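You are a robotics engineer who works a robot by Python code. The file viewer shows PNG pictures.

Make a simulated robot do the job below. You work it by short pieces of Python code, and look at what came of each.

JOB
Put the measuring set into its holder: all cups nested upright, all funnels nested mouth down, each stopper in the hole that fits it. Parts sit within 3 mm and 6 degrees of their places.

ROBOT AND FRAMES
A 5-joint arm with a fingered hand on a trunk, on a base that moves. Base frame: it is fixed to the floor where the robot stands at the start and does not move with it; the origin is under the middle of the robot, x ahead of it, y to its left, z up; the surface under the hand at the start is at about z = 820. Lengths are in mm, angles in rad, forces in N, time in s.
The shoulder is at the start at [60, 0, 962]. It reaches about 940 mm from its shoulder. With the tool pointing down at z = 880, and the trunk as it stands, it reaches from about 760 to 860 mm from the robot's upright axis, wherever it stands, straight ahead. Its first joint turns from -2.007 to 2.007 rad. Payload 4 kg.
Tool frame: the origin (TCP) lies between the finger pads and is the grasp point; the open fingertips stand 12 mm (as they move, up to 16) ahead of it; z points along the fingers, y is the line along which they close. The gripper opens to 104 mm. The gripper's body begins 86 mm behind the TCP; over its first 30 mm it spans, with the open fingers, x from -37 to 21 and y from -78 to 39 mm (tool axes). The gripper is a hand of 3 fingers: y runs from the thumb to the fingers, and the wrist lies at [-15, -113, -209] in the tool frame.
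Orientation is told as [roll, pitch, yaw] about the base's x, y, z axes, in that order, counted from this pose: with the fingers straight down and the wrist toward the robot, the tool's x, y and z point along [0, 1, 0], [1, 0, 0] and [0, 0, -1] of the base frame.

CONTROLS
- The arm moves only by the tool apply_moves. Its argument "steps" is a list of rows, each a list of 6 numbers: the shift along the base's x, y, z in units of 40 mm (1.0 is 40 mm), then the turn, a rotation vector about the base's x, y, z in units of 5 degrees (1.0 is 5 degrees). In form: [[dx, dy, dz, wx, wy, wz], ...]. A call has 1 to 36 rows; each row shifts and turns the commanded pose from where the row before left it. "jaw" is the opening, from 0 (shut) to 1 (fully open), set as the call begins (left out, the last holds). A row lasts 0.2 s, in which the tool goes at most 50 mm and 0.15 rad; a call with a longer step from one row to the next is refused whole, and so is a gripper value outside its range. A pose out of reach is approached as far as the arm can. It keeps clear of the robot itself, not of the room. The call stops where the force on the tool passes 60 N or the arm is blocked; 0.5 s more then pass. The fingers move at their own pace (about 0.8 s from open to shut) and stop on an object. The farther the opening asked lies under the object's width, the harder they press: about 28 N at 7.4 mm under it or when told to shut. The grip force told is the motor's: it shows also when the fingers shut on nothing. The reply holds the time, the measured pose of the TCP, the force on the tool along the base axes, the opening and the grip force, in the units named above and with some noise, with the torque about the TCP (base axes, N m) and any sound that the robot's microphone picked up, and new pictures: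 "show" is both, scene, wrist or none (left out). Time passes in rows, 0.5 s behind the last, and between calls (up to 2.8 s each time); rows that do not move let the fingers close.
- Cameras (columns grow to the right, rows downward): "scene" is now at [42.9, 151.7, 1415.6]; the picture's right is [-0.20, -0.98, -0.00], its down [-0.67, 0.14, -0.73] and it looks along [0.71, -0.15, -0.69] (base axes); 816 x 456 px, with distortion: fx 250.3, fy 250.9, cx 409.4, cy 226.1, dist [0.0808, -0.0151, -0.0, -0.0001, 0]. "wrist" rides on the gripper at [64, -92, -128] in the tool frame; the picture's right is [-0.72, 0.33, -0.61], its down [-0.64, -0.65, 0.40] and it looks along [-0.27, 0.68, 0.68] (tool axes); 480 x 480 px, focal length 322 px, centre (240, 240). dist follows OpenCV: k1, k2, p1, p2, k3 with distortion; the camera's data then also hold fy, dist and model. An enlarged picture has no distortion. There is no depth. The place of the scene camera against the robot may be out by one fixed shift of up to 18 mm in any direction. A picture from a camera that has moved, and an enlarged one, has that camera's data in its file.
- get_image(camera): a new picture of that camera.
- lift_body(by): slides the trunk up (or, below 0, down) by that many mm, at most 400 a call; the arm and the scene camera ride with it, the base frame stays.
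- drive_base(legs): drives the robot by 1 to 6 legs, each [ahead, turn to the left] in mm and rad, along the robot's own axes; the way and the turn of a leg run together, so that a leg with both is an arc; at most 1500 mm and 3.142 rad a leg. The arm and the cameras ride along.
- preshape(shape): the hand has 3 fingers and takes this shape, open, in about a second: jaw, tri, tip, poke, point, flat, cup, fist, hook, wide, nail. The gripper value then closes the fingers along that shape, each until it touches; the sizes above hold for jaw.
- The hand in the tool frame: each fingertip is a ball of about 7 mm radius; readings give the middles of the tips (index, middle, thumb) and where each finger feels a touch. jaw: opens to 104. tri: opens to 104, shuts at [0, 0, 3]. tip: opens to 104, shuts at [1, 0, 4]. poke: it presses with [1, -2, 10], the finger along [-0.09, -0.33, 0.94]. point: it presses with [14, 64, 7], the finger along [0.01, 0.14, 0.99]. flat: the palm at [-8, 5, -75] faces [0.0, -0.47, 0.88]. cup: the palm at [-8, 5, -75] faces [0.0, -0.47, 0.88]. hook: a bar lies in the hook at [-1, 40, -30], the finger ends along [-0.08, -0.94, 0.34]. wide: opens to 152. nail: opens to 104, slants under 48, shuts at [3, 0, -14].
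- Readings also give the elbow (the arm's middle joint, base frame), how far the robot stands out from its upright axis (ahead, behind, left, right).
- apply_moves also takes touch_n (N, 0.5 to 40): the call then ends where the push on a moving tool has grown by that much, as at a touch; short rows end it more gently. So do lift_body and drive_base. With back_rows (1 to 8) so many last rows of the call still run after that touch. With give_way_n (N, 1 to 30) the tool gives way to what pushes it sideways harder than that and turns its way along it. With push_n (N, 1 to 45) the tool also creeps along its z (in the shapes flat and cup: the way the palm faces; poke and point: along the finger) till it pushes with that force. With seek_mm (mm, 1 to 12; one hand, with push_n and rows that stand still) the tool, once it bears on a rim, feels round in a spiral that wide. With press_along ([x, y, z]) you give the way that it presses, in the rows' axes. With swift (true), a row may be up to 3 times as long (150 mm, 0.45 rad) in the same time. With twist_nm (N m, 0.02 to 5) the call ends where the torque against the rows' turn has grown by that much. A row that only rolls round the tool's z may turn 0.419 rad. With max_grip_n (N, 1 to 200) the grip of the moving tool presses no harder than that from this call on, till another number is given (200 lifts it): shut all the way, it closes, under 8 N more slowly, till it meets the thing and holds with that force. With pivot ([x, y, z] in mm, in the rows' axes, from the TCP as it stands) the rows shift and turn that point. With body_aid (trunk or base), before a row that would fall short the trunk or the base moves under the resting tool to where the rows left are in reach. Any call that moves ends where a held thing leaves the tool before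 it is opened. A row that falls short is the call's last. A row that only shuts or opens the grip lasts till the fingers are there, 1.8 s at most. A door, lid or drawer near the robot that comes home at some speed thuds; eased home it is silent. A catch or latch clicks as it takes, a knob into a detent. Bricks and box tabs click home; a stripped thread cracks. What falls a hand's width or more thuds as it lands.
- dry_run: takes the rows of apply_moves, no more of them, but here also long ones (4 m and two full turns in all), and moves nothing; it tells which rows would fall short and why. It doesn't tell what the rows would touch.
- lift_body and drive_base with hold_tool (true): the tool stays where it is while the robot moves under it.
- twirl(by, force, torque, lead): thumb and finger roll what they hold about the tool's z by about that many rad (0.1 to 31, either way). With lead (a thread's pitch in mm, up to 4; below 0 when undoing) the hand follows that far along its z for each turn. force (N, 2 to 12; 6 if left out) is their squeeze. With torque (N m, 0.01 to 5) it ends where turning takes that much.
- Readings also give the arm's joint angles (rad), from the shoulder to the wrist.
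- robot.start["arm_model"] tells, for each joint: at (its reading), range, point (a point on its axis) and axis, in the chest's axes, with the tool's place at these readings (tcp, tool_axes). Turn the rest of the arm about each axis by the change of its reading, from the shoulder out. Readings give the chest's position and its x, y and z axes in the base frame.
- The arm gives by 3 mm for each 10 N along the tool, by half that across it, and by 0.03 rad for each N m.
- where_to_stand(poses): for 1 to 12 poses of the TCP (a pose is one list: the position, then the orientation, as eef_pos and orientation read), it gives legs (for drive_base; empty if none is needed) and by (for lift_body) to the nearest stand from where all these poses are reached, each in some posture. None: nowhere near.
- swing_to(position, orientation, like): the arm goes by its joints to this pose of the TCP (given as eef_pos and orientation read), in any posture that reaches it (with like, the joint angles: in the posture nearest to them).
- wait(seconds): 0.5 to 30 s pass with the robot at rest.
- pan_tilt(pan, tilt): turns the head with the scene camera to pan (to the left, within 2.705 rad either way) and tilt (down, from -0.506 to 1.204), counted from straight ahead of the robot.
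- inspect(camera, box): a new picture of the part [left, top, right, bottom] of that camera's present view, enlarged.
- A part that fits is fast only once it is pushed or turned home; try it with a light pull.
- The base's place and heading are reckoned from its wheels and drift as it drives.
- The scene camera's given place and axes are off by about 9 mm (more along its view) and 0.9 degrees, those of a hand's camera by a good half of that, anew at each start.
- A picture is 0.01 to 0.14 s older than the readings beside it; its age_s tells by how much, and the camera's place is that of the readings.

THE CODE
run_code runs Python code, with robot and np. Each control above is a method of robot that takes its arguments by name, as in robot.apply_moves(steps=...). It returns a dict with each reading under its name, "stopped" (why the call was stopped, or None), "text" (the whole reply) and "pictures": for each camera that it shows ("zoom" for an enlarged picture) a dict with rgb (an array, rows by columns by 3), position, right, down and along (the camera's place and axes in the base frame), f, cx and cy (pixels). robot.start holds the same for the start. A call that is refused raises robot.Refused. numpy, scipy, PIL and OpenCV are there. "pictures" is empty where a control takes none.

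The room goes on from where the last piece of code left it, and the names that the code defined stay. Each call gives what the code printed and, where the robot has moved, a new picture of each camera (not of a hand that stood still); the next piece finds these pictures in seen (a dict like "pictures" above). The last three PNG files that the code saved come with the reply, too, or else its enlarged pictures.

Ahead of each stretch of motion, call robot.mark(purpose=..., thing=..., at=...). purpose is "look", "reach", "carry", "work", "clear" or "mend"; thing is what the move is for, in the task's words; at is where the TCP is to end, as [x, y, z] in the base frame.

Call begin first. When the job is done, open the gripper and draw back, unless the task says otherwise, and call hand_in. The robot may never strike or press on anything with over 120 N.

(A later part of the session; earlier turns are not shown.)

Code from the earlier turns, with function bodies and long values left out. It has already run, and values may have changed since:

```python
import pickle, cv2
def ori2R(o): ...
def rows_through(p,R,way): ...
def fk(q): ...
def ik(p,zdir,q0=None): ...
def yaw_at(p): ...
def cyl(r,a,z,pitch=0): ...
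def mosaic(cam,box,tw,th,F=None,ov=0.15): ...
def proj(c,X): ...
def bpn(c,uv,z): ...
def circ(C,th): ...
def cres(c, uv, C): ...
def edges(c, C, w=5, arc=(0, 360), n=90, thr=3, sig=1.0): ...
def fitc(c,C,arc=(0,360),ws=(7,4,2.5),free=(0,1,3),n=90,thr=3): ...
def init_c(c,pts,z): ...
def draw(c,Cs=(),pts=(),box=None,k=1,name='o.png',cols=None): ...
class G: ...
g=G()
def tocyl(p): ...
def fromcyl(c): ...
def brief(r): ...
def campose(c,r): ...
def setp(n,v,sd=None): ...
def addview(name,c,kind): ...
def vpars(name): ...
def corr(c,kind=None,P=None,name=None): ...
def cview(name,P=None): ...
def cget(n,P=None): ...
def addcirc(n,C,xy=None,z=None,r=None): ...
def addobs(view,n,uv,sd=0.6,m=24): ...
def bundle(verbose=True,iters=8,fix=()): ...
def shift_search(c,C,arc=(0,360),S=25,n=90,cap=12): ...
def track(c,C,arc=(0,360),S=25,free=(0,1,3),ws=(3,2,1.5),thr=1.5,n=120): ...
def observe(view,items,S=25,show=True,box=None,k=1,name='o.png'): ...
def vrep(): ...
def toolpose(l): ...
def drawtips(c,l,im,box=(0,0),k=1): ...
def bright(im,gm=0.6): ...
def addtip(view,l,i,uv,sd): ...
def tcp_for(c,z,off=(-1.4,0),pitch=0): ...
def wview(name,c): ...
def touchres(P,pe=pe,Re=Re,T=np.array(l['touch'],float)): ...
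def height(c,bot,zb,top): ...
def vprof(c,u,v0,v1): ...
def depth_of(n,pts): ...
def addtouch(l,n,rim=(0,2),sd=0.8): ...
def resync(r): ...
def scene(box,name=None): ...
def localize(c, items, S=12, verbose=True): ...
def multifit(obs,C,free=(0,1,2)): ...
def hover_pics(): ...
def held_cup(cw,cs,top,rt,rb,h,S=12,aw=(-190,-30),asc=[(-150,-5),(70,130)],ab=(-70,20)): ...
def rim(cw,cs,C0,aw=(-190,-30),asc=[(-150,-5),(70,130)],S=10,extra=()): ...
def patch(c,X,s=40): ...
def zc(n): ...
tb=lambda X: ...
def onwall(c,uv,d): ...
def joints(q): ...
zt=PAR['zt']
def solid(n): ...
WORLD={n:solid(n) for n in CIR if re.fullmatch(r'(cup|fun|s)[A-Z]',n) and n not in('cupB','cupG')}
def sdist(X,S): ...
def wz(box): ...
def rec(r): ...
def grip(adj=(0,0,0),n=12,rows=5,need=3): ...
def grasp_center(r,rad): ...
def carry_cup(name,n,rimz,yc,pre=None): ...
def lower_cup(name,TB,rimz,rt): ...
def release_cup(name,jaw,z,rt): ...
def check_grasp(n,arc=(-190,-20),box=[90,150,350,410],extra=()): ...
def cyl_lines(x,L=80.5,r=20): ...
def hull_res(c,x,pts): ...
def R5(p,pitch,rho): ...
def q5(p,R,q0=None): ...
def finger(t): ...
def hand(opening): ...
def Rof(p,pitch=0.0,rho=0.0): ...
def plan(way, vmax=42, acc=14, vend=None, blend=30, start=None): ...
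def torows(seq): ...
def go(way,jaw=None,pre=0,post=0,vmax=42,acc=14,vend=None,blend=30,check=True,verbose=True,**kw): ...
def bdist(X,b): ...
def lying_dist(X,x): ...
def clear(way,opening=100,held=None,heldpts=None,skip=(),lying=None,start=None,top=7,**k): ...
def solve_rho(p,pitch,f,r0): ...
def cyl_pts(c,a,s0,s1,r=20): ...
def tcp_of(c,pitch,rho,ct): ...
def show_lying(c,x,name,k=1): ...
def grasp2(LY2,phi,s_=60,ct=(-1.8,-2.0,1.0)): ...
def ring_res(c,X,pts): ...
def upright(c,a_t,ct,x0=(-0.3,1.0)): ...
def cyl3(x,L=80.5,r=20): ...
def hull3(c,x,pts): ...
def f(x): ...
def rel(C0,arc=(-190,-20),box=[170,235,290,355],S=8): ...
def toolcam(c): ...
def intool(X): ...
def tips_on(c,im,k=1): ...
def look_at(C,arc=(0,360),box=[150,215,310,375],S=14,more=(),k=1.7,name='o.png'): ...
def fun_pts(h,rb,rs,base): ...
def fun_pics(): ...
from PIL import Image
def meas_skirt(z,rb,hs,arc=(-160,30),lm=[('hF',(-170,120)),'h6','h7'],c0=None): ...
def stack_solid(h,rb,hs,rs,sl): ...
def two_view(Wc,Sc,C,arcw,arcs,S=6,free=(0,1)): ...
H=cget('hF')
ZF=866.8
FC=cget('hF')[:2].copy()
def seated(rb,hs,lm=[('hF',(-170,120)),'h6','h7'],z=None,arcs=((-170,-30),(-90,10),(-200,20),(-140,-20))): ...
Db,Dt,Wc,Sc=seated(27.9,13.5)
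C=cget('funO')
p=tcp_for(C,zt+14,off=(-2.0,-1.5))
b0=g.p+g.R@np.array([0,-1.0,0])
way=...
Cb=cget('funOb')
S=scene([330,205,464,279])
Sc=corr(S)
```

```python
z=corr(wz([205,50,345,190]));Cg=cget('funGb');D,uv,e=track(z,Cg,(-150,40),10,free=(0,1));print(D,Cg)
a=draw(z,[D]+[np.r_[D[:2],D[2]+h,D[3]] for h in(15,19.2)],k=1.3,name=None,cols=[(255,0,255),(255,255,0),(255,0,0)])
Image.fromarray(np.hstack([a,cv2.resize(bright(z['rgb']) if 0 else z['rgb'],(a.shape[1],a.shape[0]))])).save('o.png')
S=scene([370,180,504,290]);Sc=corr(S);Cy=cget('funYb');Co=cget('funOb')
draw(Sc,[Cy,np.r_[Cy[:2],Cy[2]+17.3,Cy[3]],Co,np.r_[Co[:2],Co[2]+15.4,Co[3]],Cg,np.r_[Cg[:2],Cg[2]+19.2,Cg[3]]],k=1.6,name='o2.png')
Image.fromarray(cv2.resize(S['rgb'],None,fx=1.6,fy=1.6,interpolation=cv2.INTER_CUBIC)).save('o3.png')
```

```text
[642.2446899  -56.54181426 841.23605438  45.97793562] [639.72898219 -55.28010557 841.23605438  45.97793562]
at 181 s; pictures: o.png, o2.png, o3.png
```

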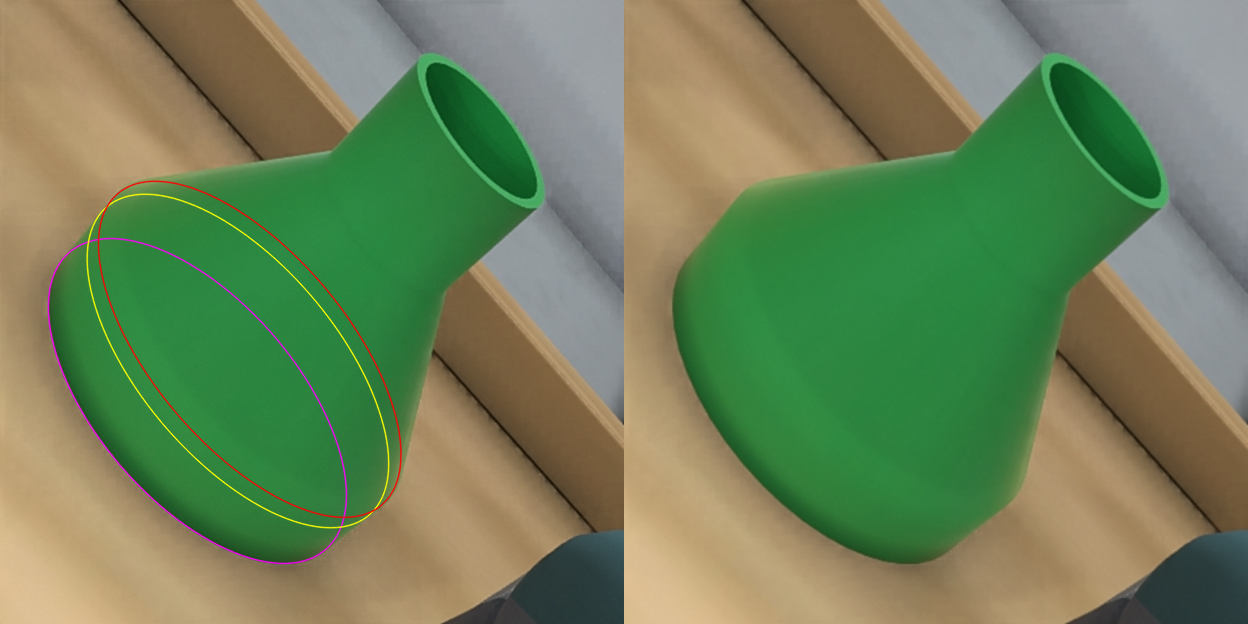

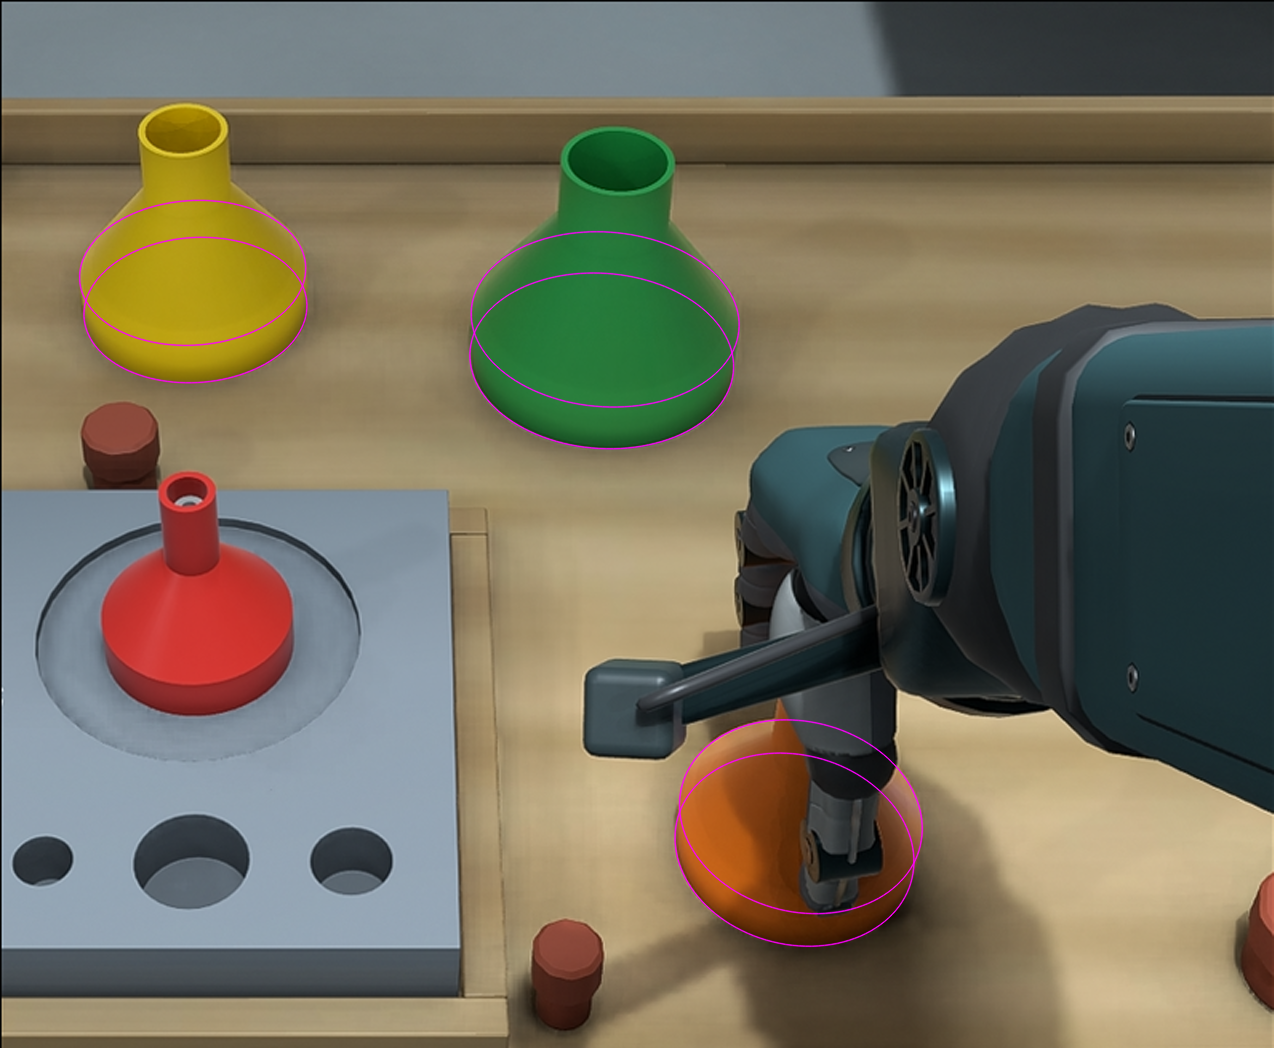

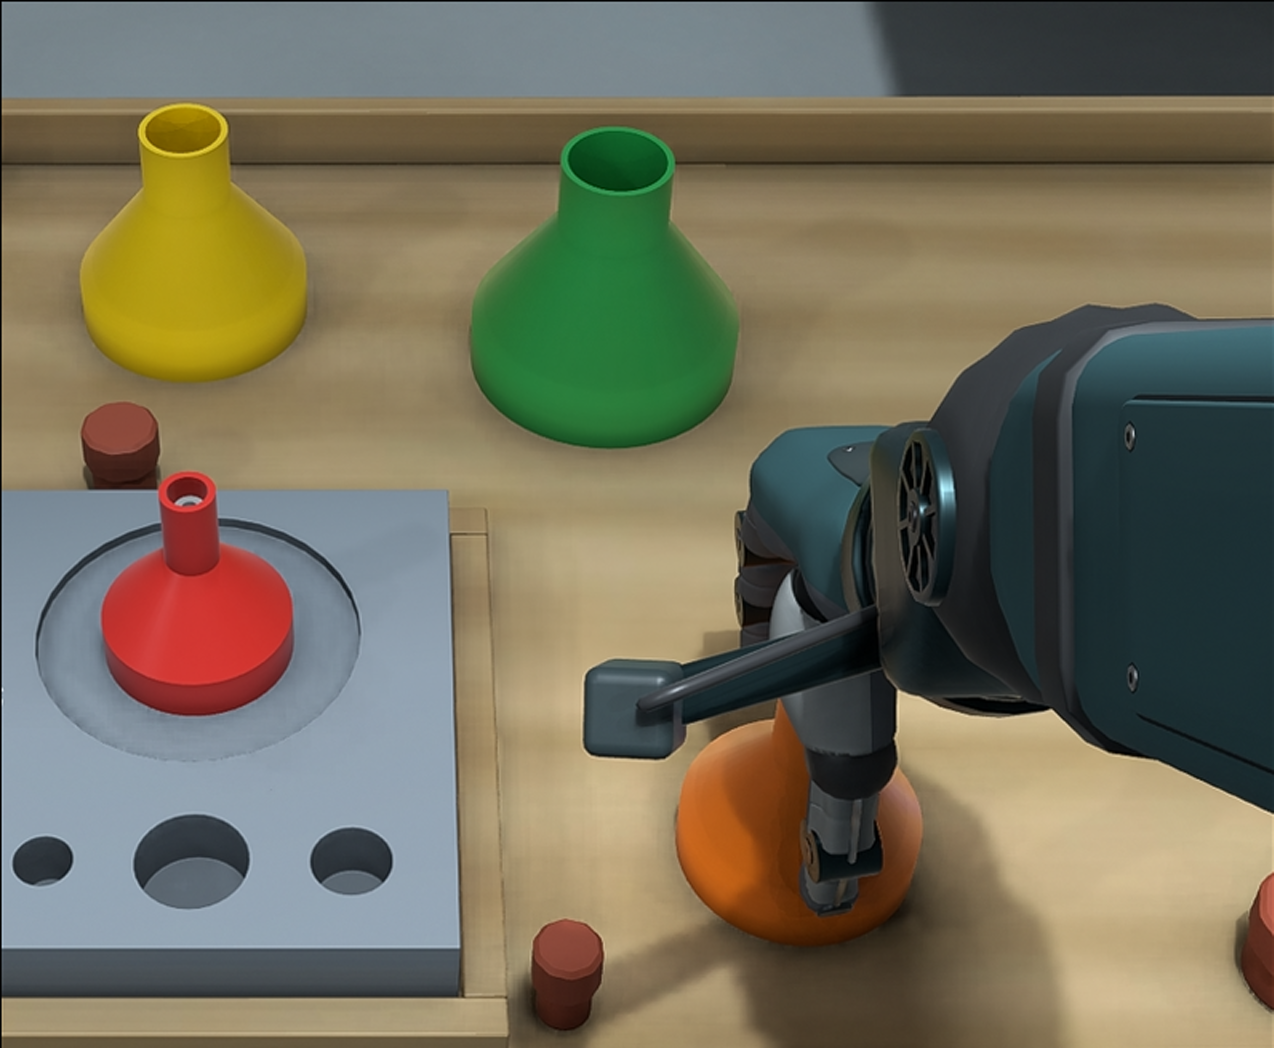

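```python
d=g.R@np.array([1.0,-0.3,0]);d[2]=-(881.3-(zt+14.3))
r=go([g.p+d],jaw=0.8,touch_n=4,acc=6,vmax=6)
Cb=cget('funOb')
o=look_at(Cb,arc=(-150,40),box=[100,215,330,445],S=10,more=[cget('funO'),np.r_[Cb[:2],Cb[2]+15.4,Cb[3]]])
if r['stopped'] is None and abs(o[0]+2)<2 and abs(o[1]+2.5)<2.5:
    r=grip(n=7,rows=5)
    o=look_at(Cb,arc=(-150,40),box=[100,215,330,445],S=10,more=[cget('funO'),np.r_[Cb[:2],Cb[2]+15.4,Cb[3]]])
```

```text
stopped: None {'t': 183.0, 'eef_pos': [429.6, -51.9, 856.6], 'orientation': [0.0, -0.003, -0.178], 'contact_force': [-0.4, -0.1, -0.5], 'opening': 83.9, 'finger_force': 0.1, 'fingertips': [[6.3, 49.5, 4.1], [-10.6, 48.3, 4.0], [0.0, -49.2, 3.0]]} {}
  rows 6 cmd [427.5 -49.9 856.1] [ 0.     0.    -0.174] err [ 2.1 -2.   0.5] [-0.001 -0.003 -0.004]
  in tool: seen [-1.7 -3.3 15.4] map [-1.4 -3.7 15.4] | world seen [424.9 -53.8 841.2  33.9] map [425.8 -52.7 841.2  33.9] 0.32
stopped: None {'t': 185.4, 'eef_pos': [429.6, -51.8, 856.5], 'orientation': [0.0, -0.003, -0.178], 'contact_force': [0.5, 0.2, 0.8], 'opening': 61.8, 'finger_force': 7.3, 'fingertips': [[6.0, 35.3, 4.0], [-11.4, 36.9, 4.0], [0.0, -41.2, 2.7]]} {'mean force': [-0.02, 0.09, 0.07], 'touch': [[6.2, 30.4, 4.4], [-9.5, 30.5, 4.1], [0.6, -35.0, 3.7]]}
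  rows 6 cmd [427.5 -49.9 856.1] [ 0.     0.    -0.174] err [ 2.1 -1.9  0.4] [-0.001 -0.003 -0.004]
  in tool: seen [-1.3 -2.7 15.3] map [-1.5 -3.7 15.3] | world seen [425.6 -53.6 841.2  33.9] map [425.8 -52.7 841.2  33.9] 0.27
at 185 s; pictures: scene, wrist, o.png
```

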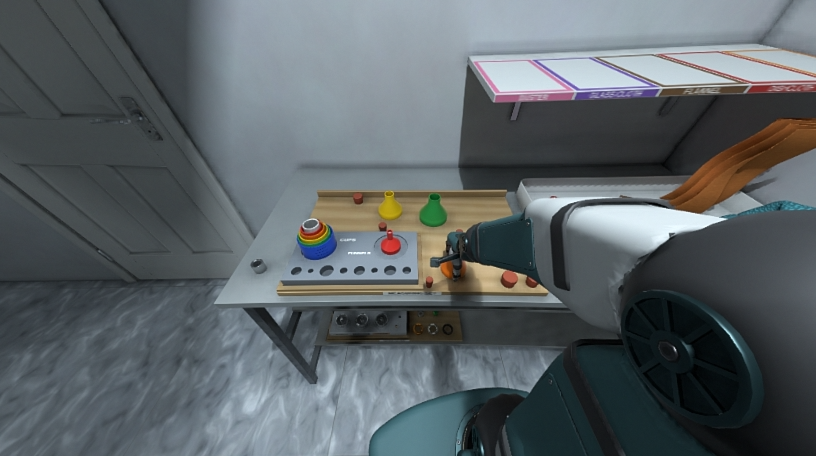

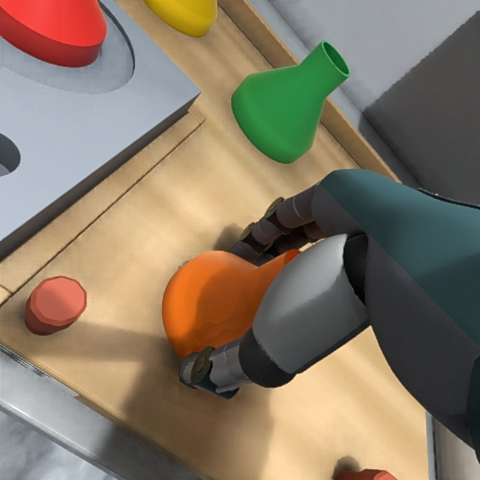

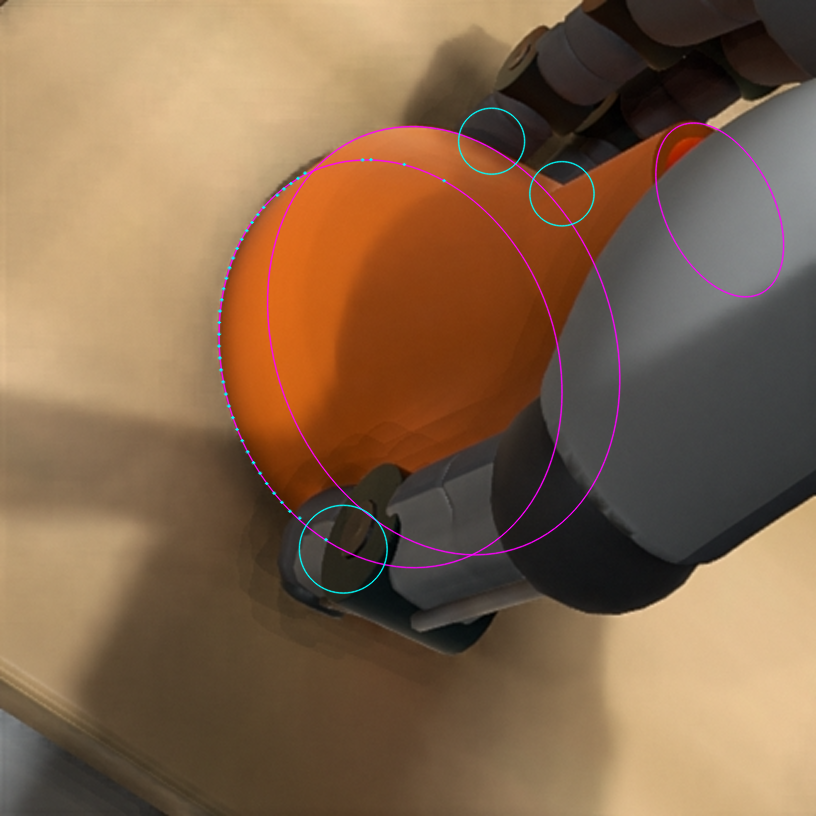

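```python
WORLD.pop('funO',None)
base_t=np.array([-1.3,-2.7,15.0])
pt=tcp_for(FC+[-1.0,0.9],900+15,off=base_t[:2])
way=[[g.p[0]+4,g.p[1]+4,905,0,22],[pt[0]-22,pt[1]-58,958,0,36],[pt[0],pt[1],958,0,14],list(pt)]
hp=fun_pts(70.5,34,11.5,base_t);hp=hp[np.hypot(*(hp[:,:2]-base_t[:2]).T)>31]
clear(way,62,heldpts=hp,vmax=34,acc=11,top=9)
robot.mark(purpose='carry',thing='orange funnel',at=[float(pt[0]),float(pt[1]),float(ZF+15)])
r=go(way,vmax=34,acc=11)
def hover_fun(rb,hs,under,arcs=((-170,-30),(-90,0)),lm=[('hF',(-170,120)),'h6','h7'],sil=None):
    W,S=fun_pics();Wc=localize(W,lm,verbose=False);Sc=corr(S)
    l=g.log[-1];pe,Re=np.array(l['eef_pos']),ori2R(l['orientation']);b=pe+Re@base_t;print('pred base',b.round(2))
    Db,u2,v2=two_view(Wc,Sc,np.r_[b,rb],arcs[0],arcs[1])
    Cs=[Db,np.r_[Db[:2],Db[2]+hs,rb],cget('hF')]+([np.r_[FC,ZF,under]] if under else [])+([np.r_[Db[:2],Db[2]+sil[0],sil[1]]] if sil else [])
    draw(Wc,Cs,[u2],box=[280,60,838,660],k=1.5,name='o.png')
    draw(Sc,Cs,[v2],box=[230,90,490,340],k=3.5,name='o2.png');return Db,Wc,Sc
Db,Wc,Sc=hover_fun(34,15.4,27.9,sil=(70.6,11.5))
```

```text
clearance {'held/tray': -0.4, 'tip/tray': 3.8, 'held/stack': 11.9, 'tip/stack': 19.0, 'held/holder': 29.4, 'tip/holder': 33.6, 'held/sF': 41.0, 'held/strip': 47.1, 'thumb/sF': 50.3} rows 12 joint margin [1.76 0.09 0.03 1.59 3.  ]
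stopped: None {'t': 188.3, 'eef_pos': [517.2, 105.0, 914.8], 'orientation': [-0.002, 0.005, 0.194], 'contact_force': [-0.5, 0.7, 0.4], 'opening': 61.8, 'finger_force': 7.1, 'fingertips': [[6.0, 35.3, 4.0], [-11.4, 36.9, 4.0], [0.0, -41.2, 2.7]]} {'touch': [[6.2, 29.7, 4.2], [-8.5, 31.2, 4.2], [0.7, -34.7, 3.2]]}
  rows 12 cmd [516.4 107.4 915. ] [0.    0.    0.199] err [ 0.8 -2.4 -0.2] [-0.003  0.005 -0.005]
pred base [514.73 103.16 899.82]
  wrist [514.8  103.76 899.82  34.  ] 16 scene [514.89 103.55 899.82  34.  ] 30 both [514.94 103.7  899.82  34.  ] 0.14
at 188 s; pictures: scene, wrist, o.png, o2.png
```

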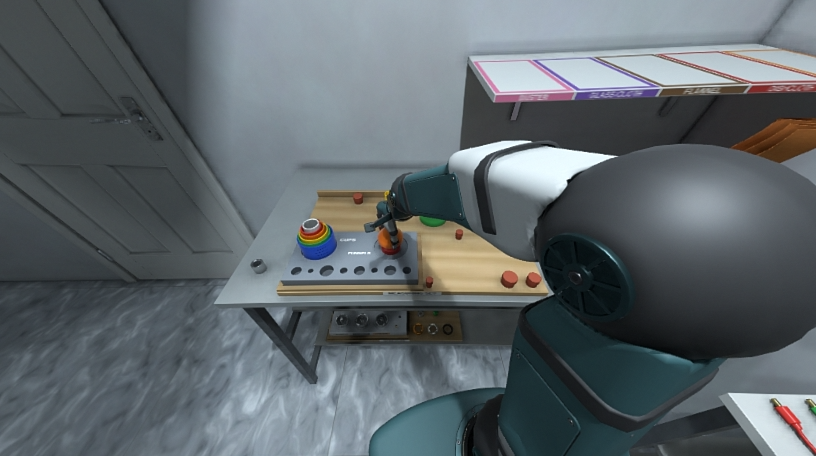

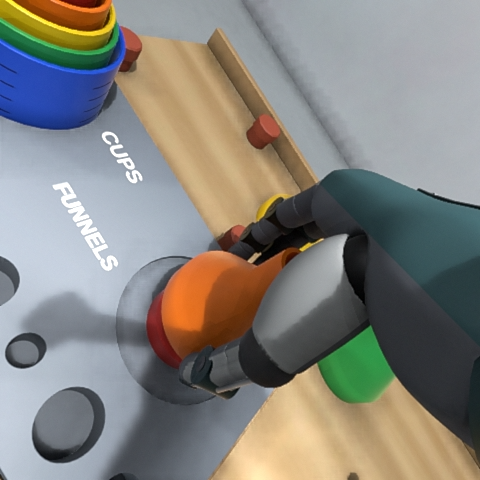

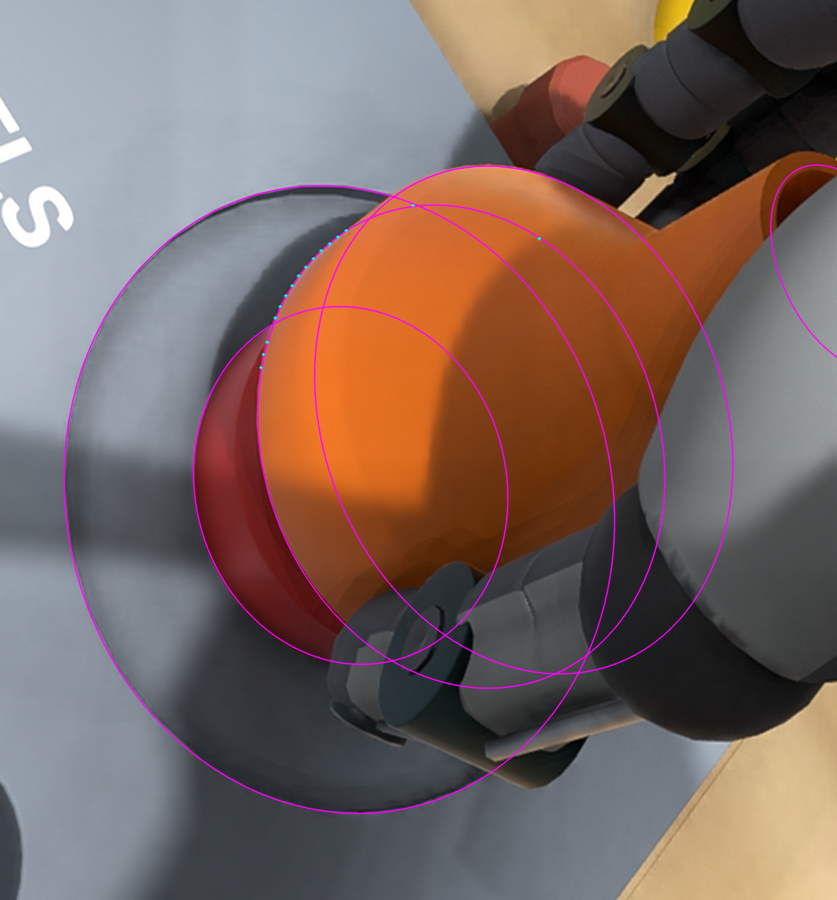

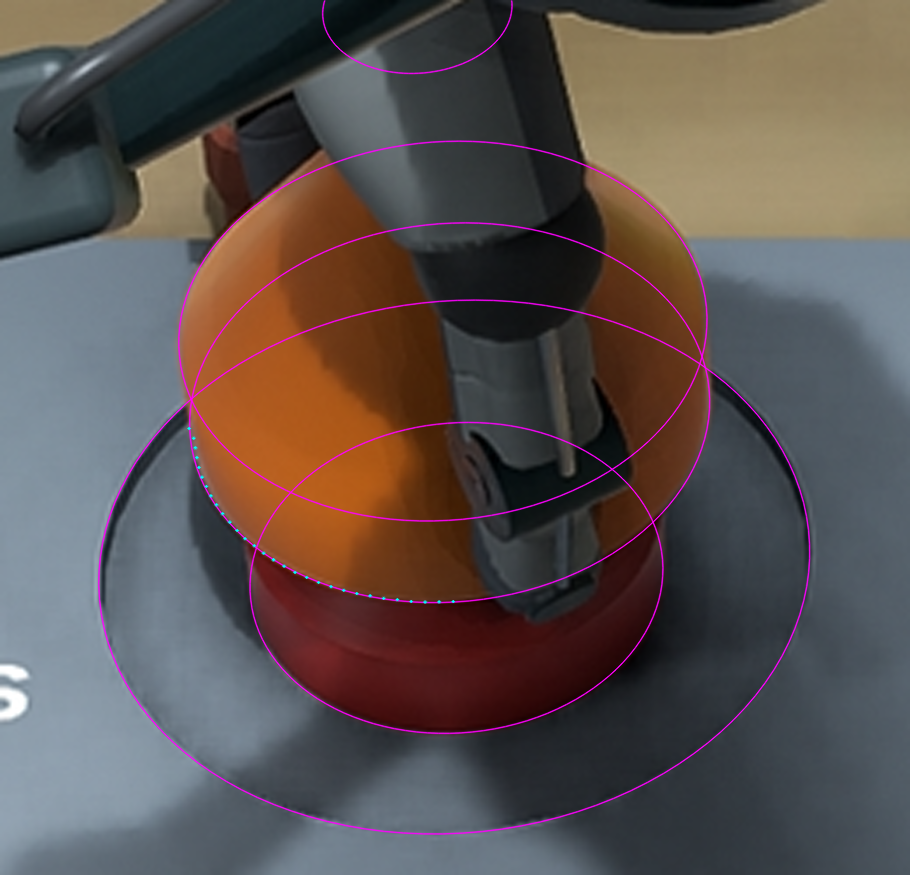

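```python
q=g.p+[-0.2,0.8,0]
r=go([[q[0],q[1],g.p[2]-10],[q[0],q[1],ZF+15-2]],touch_n=2.5,acc=5,vmax=8,blend=3,vend=2)
Db,Wc,Sc=hover_fun(34,15.4,None,sil=(70.6,11.5))
```

```text
stopped: stopped in row 6: the force on the tool changed by as much as was asked; the commanded pose now lies on the row's line, as far along as the tool got {'t': 190.6, 'eef_pos': [517.1, 107.6, 882.8], 'orientation': [0.0, 0.003, 0.196], 'contact_force': [-0.6, 0.0, -0.6], 'opening': 60.9, 'finger_force': 6.9, 'fingertips': [[6.0, 35.3, 4.0], [-11.4, 36.9, 4.0], [1.6, -40.9, 3.4]]} {'touch': [[5.3, 29.6, 3.6], [-7.8, 31.3, 4.4], [1.5, -35.7, 3.2]]}
  rows 6 cmd [516.2 108.2 882.8] [0.    0.    0.201] err [ 0.9 -0.6  0. ] [-0.001  0.003 -0.005]
pred base [514.66 105.79 867.81]
  wrist [516.83 105.44 867.81  34.  ] 27 scene [514.8  104.73 867.81  34.  ] 30 both [515.95 105.43 867.81  34.  ] 0.45
at 191 s; pictures: scene, wrist, o.png, o2.png
```

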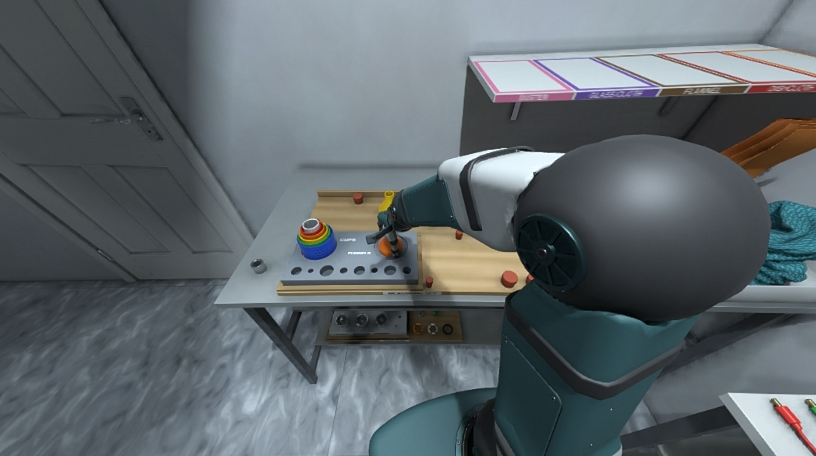

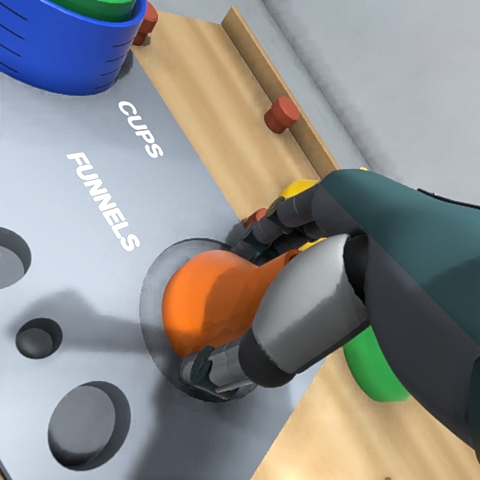

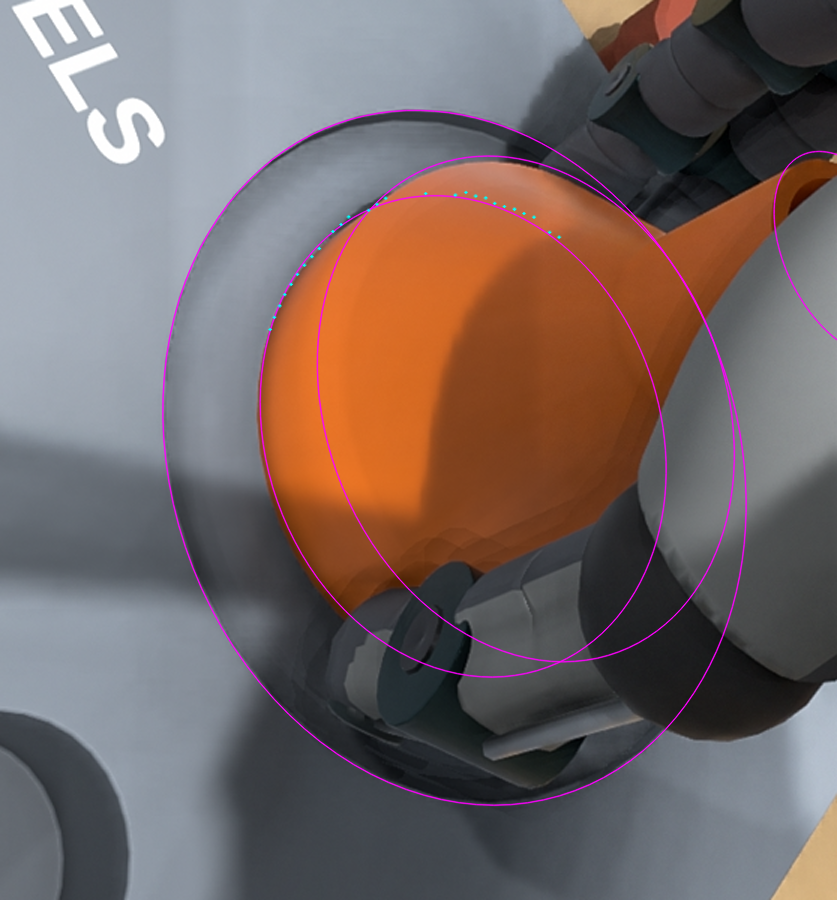

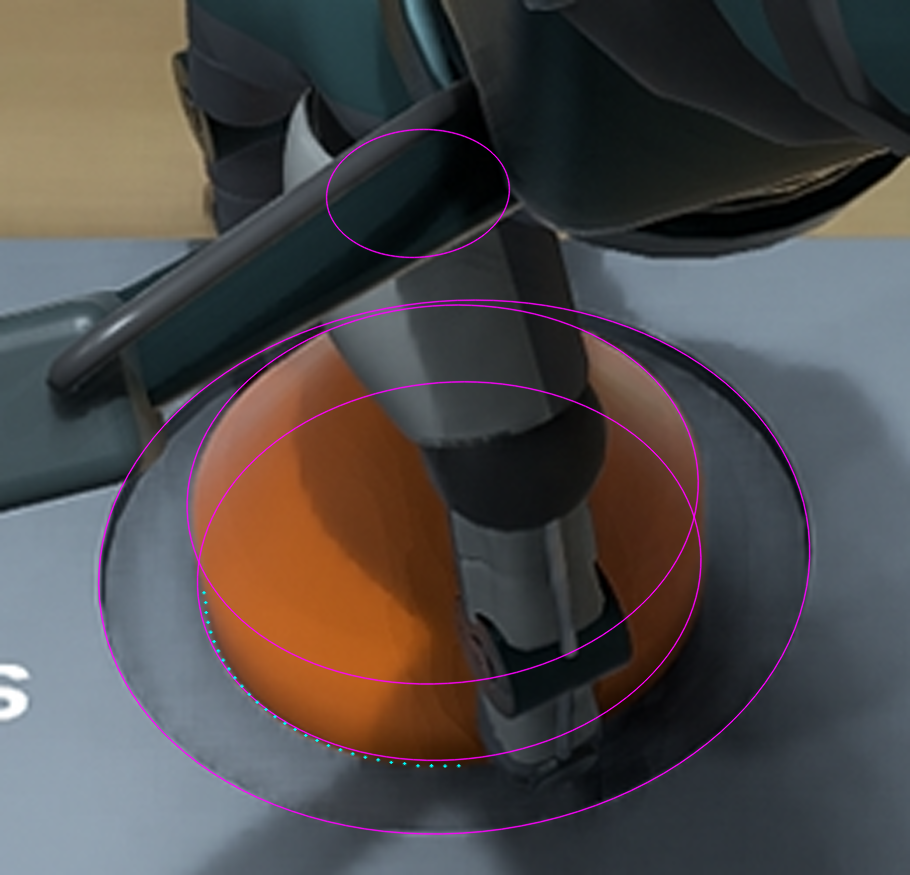

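```python
WORLD['stack']=stack_solid(70.6,34,15.4,11.5,22)
C=cget('funY');Cb=cget('funYb')
p=tcp_for(C,zt+16,off=(-1.8,-1.5))+[-0.5,1.0,0]
way=[[g.p[0],g.p[1],g.p[2]+12,0,4],[g.p[0],g.p[1],964,0,20],[p[0],p[1],960,0,24],[p[0],p[1],zt+26]]
d=clear(way,94,top=8)
robot.mark(purpose='reach',thing='yellow funnel',at=[float(v) for v in p])
r=go(way,jaw=0.9,pre=1,acc=12)
o=look_at(Cb,arc=(-150,40),box=[100,200,330,430],S=10,more=[C,np.r_[Cb[:2],Cb[2]+17.3,Cb[3]]])
S=scene([330,205,464,279]);Sc=corr(S)
draw(Sc,[np.r_[FC,ZF+70.6,11.5],cget('hF'),np.r_[FC,ZF,34]],box=[220,60,480,340],k=3.2,name='o2.png');
```

```text
clearance {'tip/holder': 1.4, 'tip/funY': 8.5, 'tip/stack': 11.2, 'tip/tray': 15.2, 'tip/sC': 20.6, 'tip/strip': 21.4, 'tip/lip': 21.7, 'tip/sB': 67.5} rows 12 joint margin [1.75 0.29 0.36 1.5  3.  ]
stopped: None {'t': 194.5, 'eef_pos': [697.4, 80.9, 865.4], 'orientation': [0.001, 0.002, 0.101], 'contact_force': [1.0, -0.4, -0.1], 'opening': 94.5, 'finger_force': 0.1, 'fingertips': [[6.4, 53.5, 4.2], [-11.0, 53.8, 4.4], [1.0, -55.1, 3.4]]} {}
  rows 13 cmd [696.5  82.5 867.6] [0.    0.    0.106] err [ 0.9 -1.6 -2.2] [ 0.001  0.002 -0.005]
  in tool: seen [-1.  -2.7 24.2] map [-1.2 -1.7 24.2] | world seen [695.6  79.  841.2  39.9] map [695.7  79.6 841.2  39.9] 0.39
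at 194 s; pictures: scene, wrist, o.png, o2.png
```

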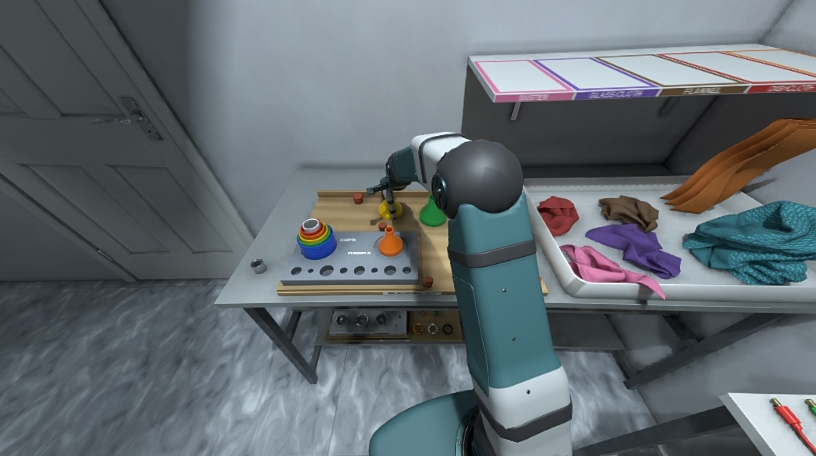

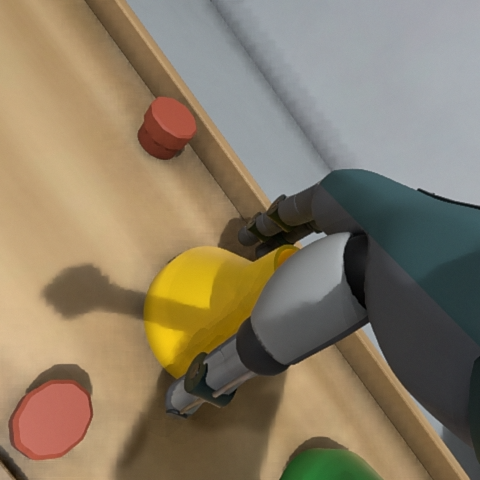

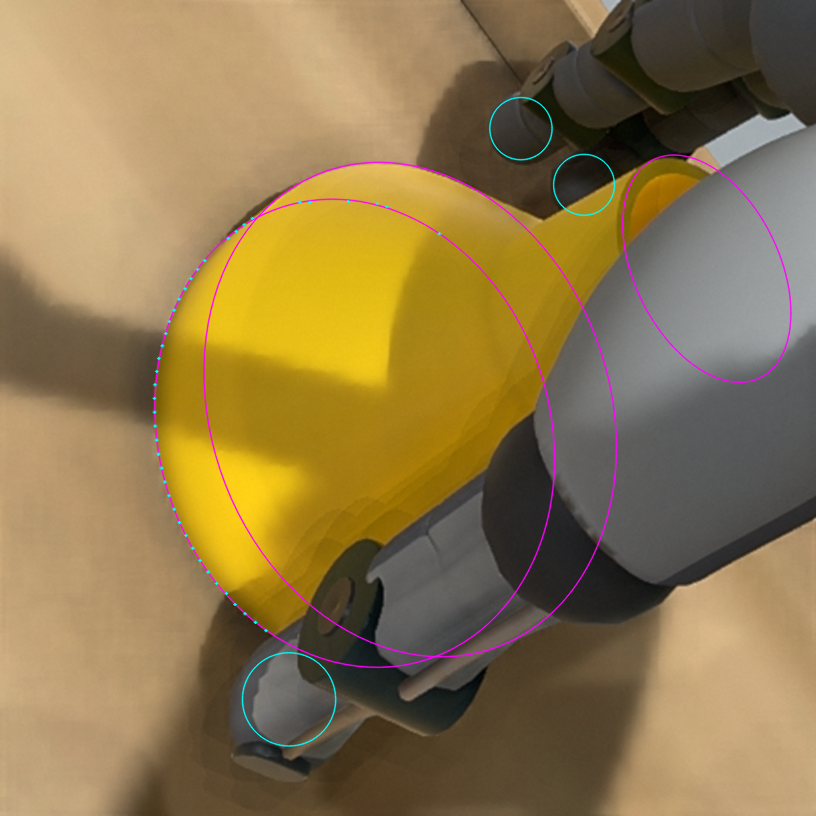

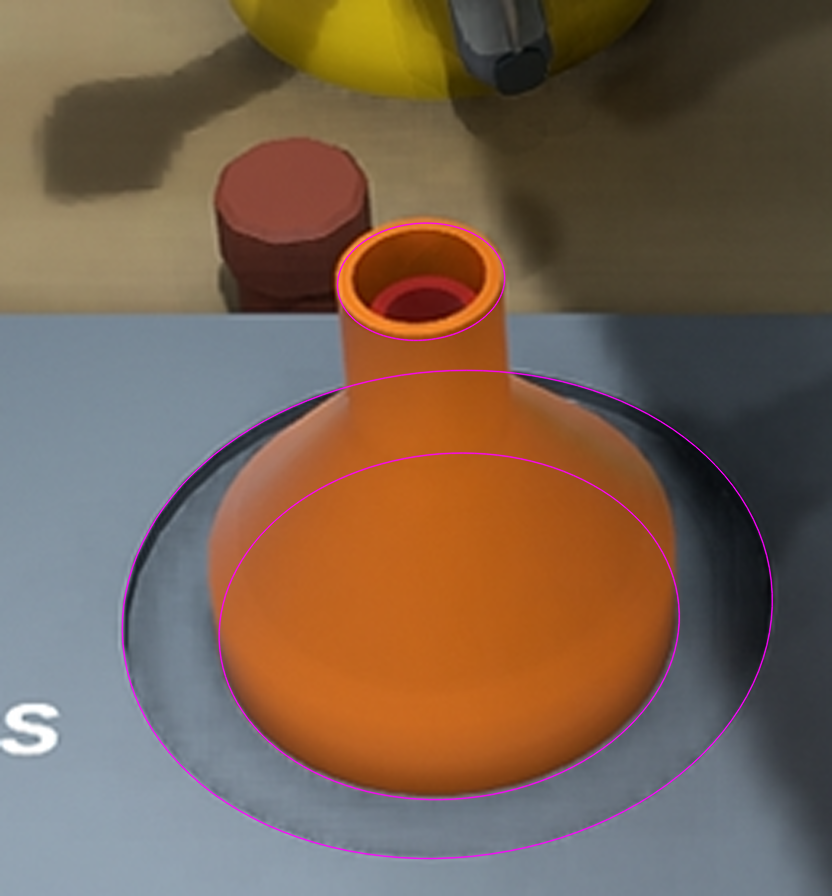

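```python
d=g.R@np.array([0.5,0,0]);d[2]=-9.2
r=go([g.p+d],touch_n=4,acc=8)
r=grip(n=7.5,rows=5)
o=look_at(Cb,arc=(-150,40),box=[100,200,330,430],S=10,more=[C,np.r_[Cb[:2],Cb[2]+17.3,Cb[3]]])
```

```text
stopped: None {'t': 195.3, 'eef_pos': [697.6, 81.8, 857.0], 'orientation': [0.001, 0.004, 0.101], 'contact_force': [-0.1, 0.2, 0.1], 'opening': 94.5, 'finger_force': 0.1, 'fingertips': [[6.4, 53.5, 4.2], [-11.0, 53.8, 4.4], [1.0, -55.1, 3.4]]} {}
  rows 2 cmd [696.5  83.  858.4] [0.    0.    0.107] err [ 1.1 -1.2 -1.4] [ 0.001  0.004 -0.006]
stopped: None {'t': 197.3, 'eef_pos': [697.7, 81.8, 857.4], 'orientation': [0.001, 0.004, 0.101], 'contact_force': [0.1, 0.5, 0.1], 'opening': 75.4, 'finger_force': 7.9, 'fingertips': [[6.0, 41.2, 3.9], [-11.0, 42.3, 3.4], [-0.4, -46.2, 3.0]]} {'mean force': [0.05, -0.1, 0.14], 'touch': [[6.1, 35.9, 4.7], [-9.2, 37.1, 3.9], [0.2, -41.1, 2.2]]}
  rows 6 cmd [696.5  83.  858.4] [0.    0.    0.107] err [ 1.2 -1.2 -1. ] [ 0.001  0.004 -0.006]
  in tool: seen [-1.4 -1.9 16.2] map [-2.  -2.1 16.2] | world seen [695.7  80.  841.2  39.9] map [695.7  79.6 841.2  39.9] 0.34
at 197 s; pictures: scene, wrist, o.png
```

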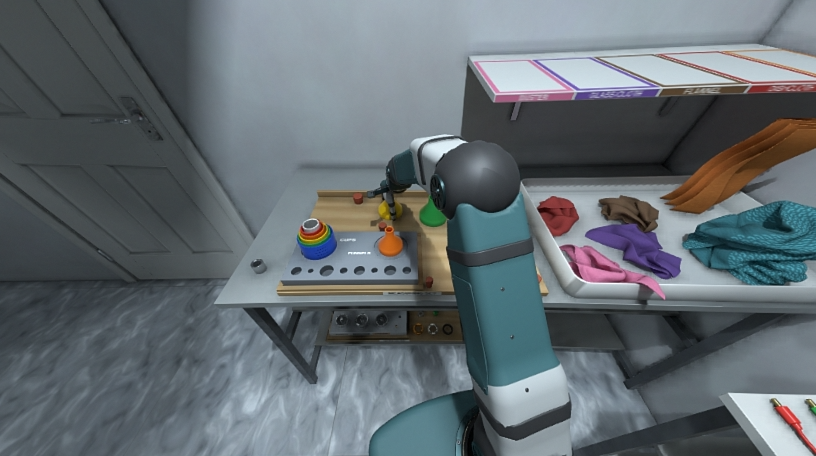

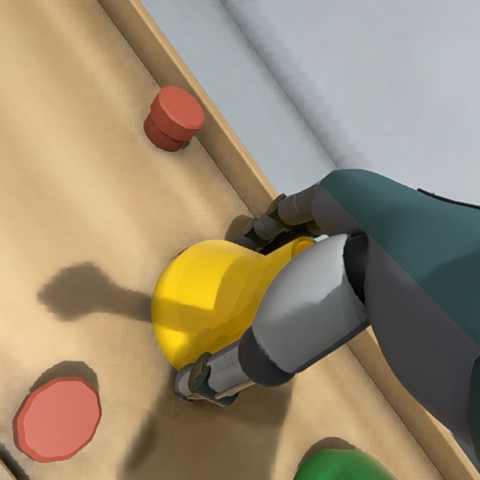

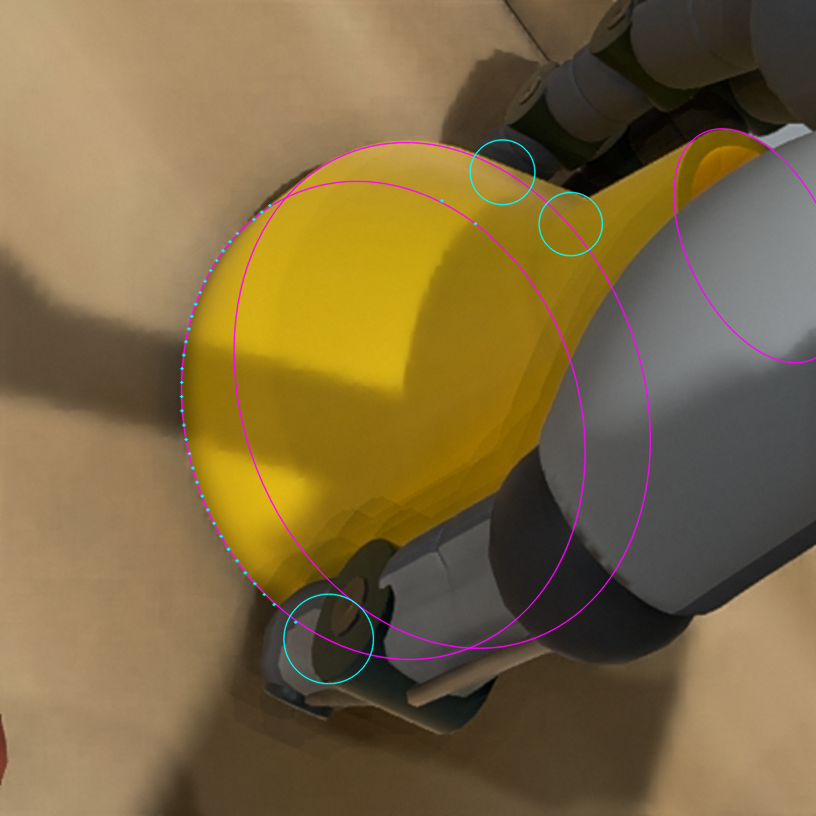

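```python
WORLD.pop('funY',None)
base_t=np.array([-1.4,-2.1,16.0])
pt=tcp_for(FC+[-1.0,1.3],901+16,off=base_t[:2])
way=[[g.p[0]-4,g.p[1],915,0,26],[pt[0]+82,pt[1]-10,967,0,36],[pt[0],pt[1],967,0,14],list(pt)]
hp=fun_pts(78,40,15,base_t);hp=hp[np.hypot(*(hp[:,:2]-base_t[:2]).T)>37]
clear(way,76,heldpts=hp,vmax=34,acc=11,top=9)
robot.mark(purpose='carry',thing='yellow funnel',at=[float(pt[0]),float(pt[1]),float(ZF+16)])
r=go(way,vmax=34,acc=11)
Db,Wc,Sc=hover_fun(40,17.3,34,arcs=((-120,-35),(-90,0)),sil=(78.1,15))
```

```text
clearance {'held/tray': 0.8, 'tip/tray': 6.0, 'held/stack': 13.2, 'tip/stack': 18.9, 'finger/lip': 25.9, 'held/holder': 30.4, 'thumb/sC': 34.5, 'tip/holder': 35.6, 'held/sC': 37.2} rows 12 joint margin [1.75 0.28 0.4  1.52 3.  ]
stopped: None {'t': 200.1, 'eef_pos': [516.9, 106.3, 915.3], 'orientation': [0.003, 0.001, 0.192], 'contact_force': [0.6, -0.4, -0.3], 'opening': 73.8, 'finger_force': 7.6, 'fingertips': [[6.0, 41.2, 3.9], [-11.0, 42.3, 3.4], [-0.4, -46.2, 3.0]]} {'touch': [[6.6, 36.2, 4.1], [-8.7, 35.3, 3.4], [0.1, -40.7, 3.0]]}
  rows 12 cmd [515.8 107.7 917. ] [0.  0.  0.2] err [ 1.1 -1.4 -1.7] [ 0.003  0.002 -0.008]
pred base [515.08 104.57 899.3 ]
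  wrist [516.1  106.66 899.3   40.  ] 15 scene [516.51 106.4  899.3   40.  ] 30 both [516.54 106.61 899.3   40.  ] 0.17
at 200 s; pictures: scene, wrist, o.png, o2.png
```

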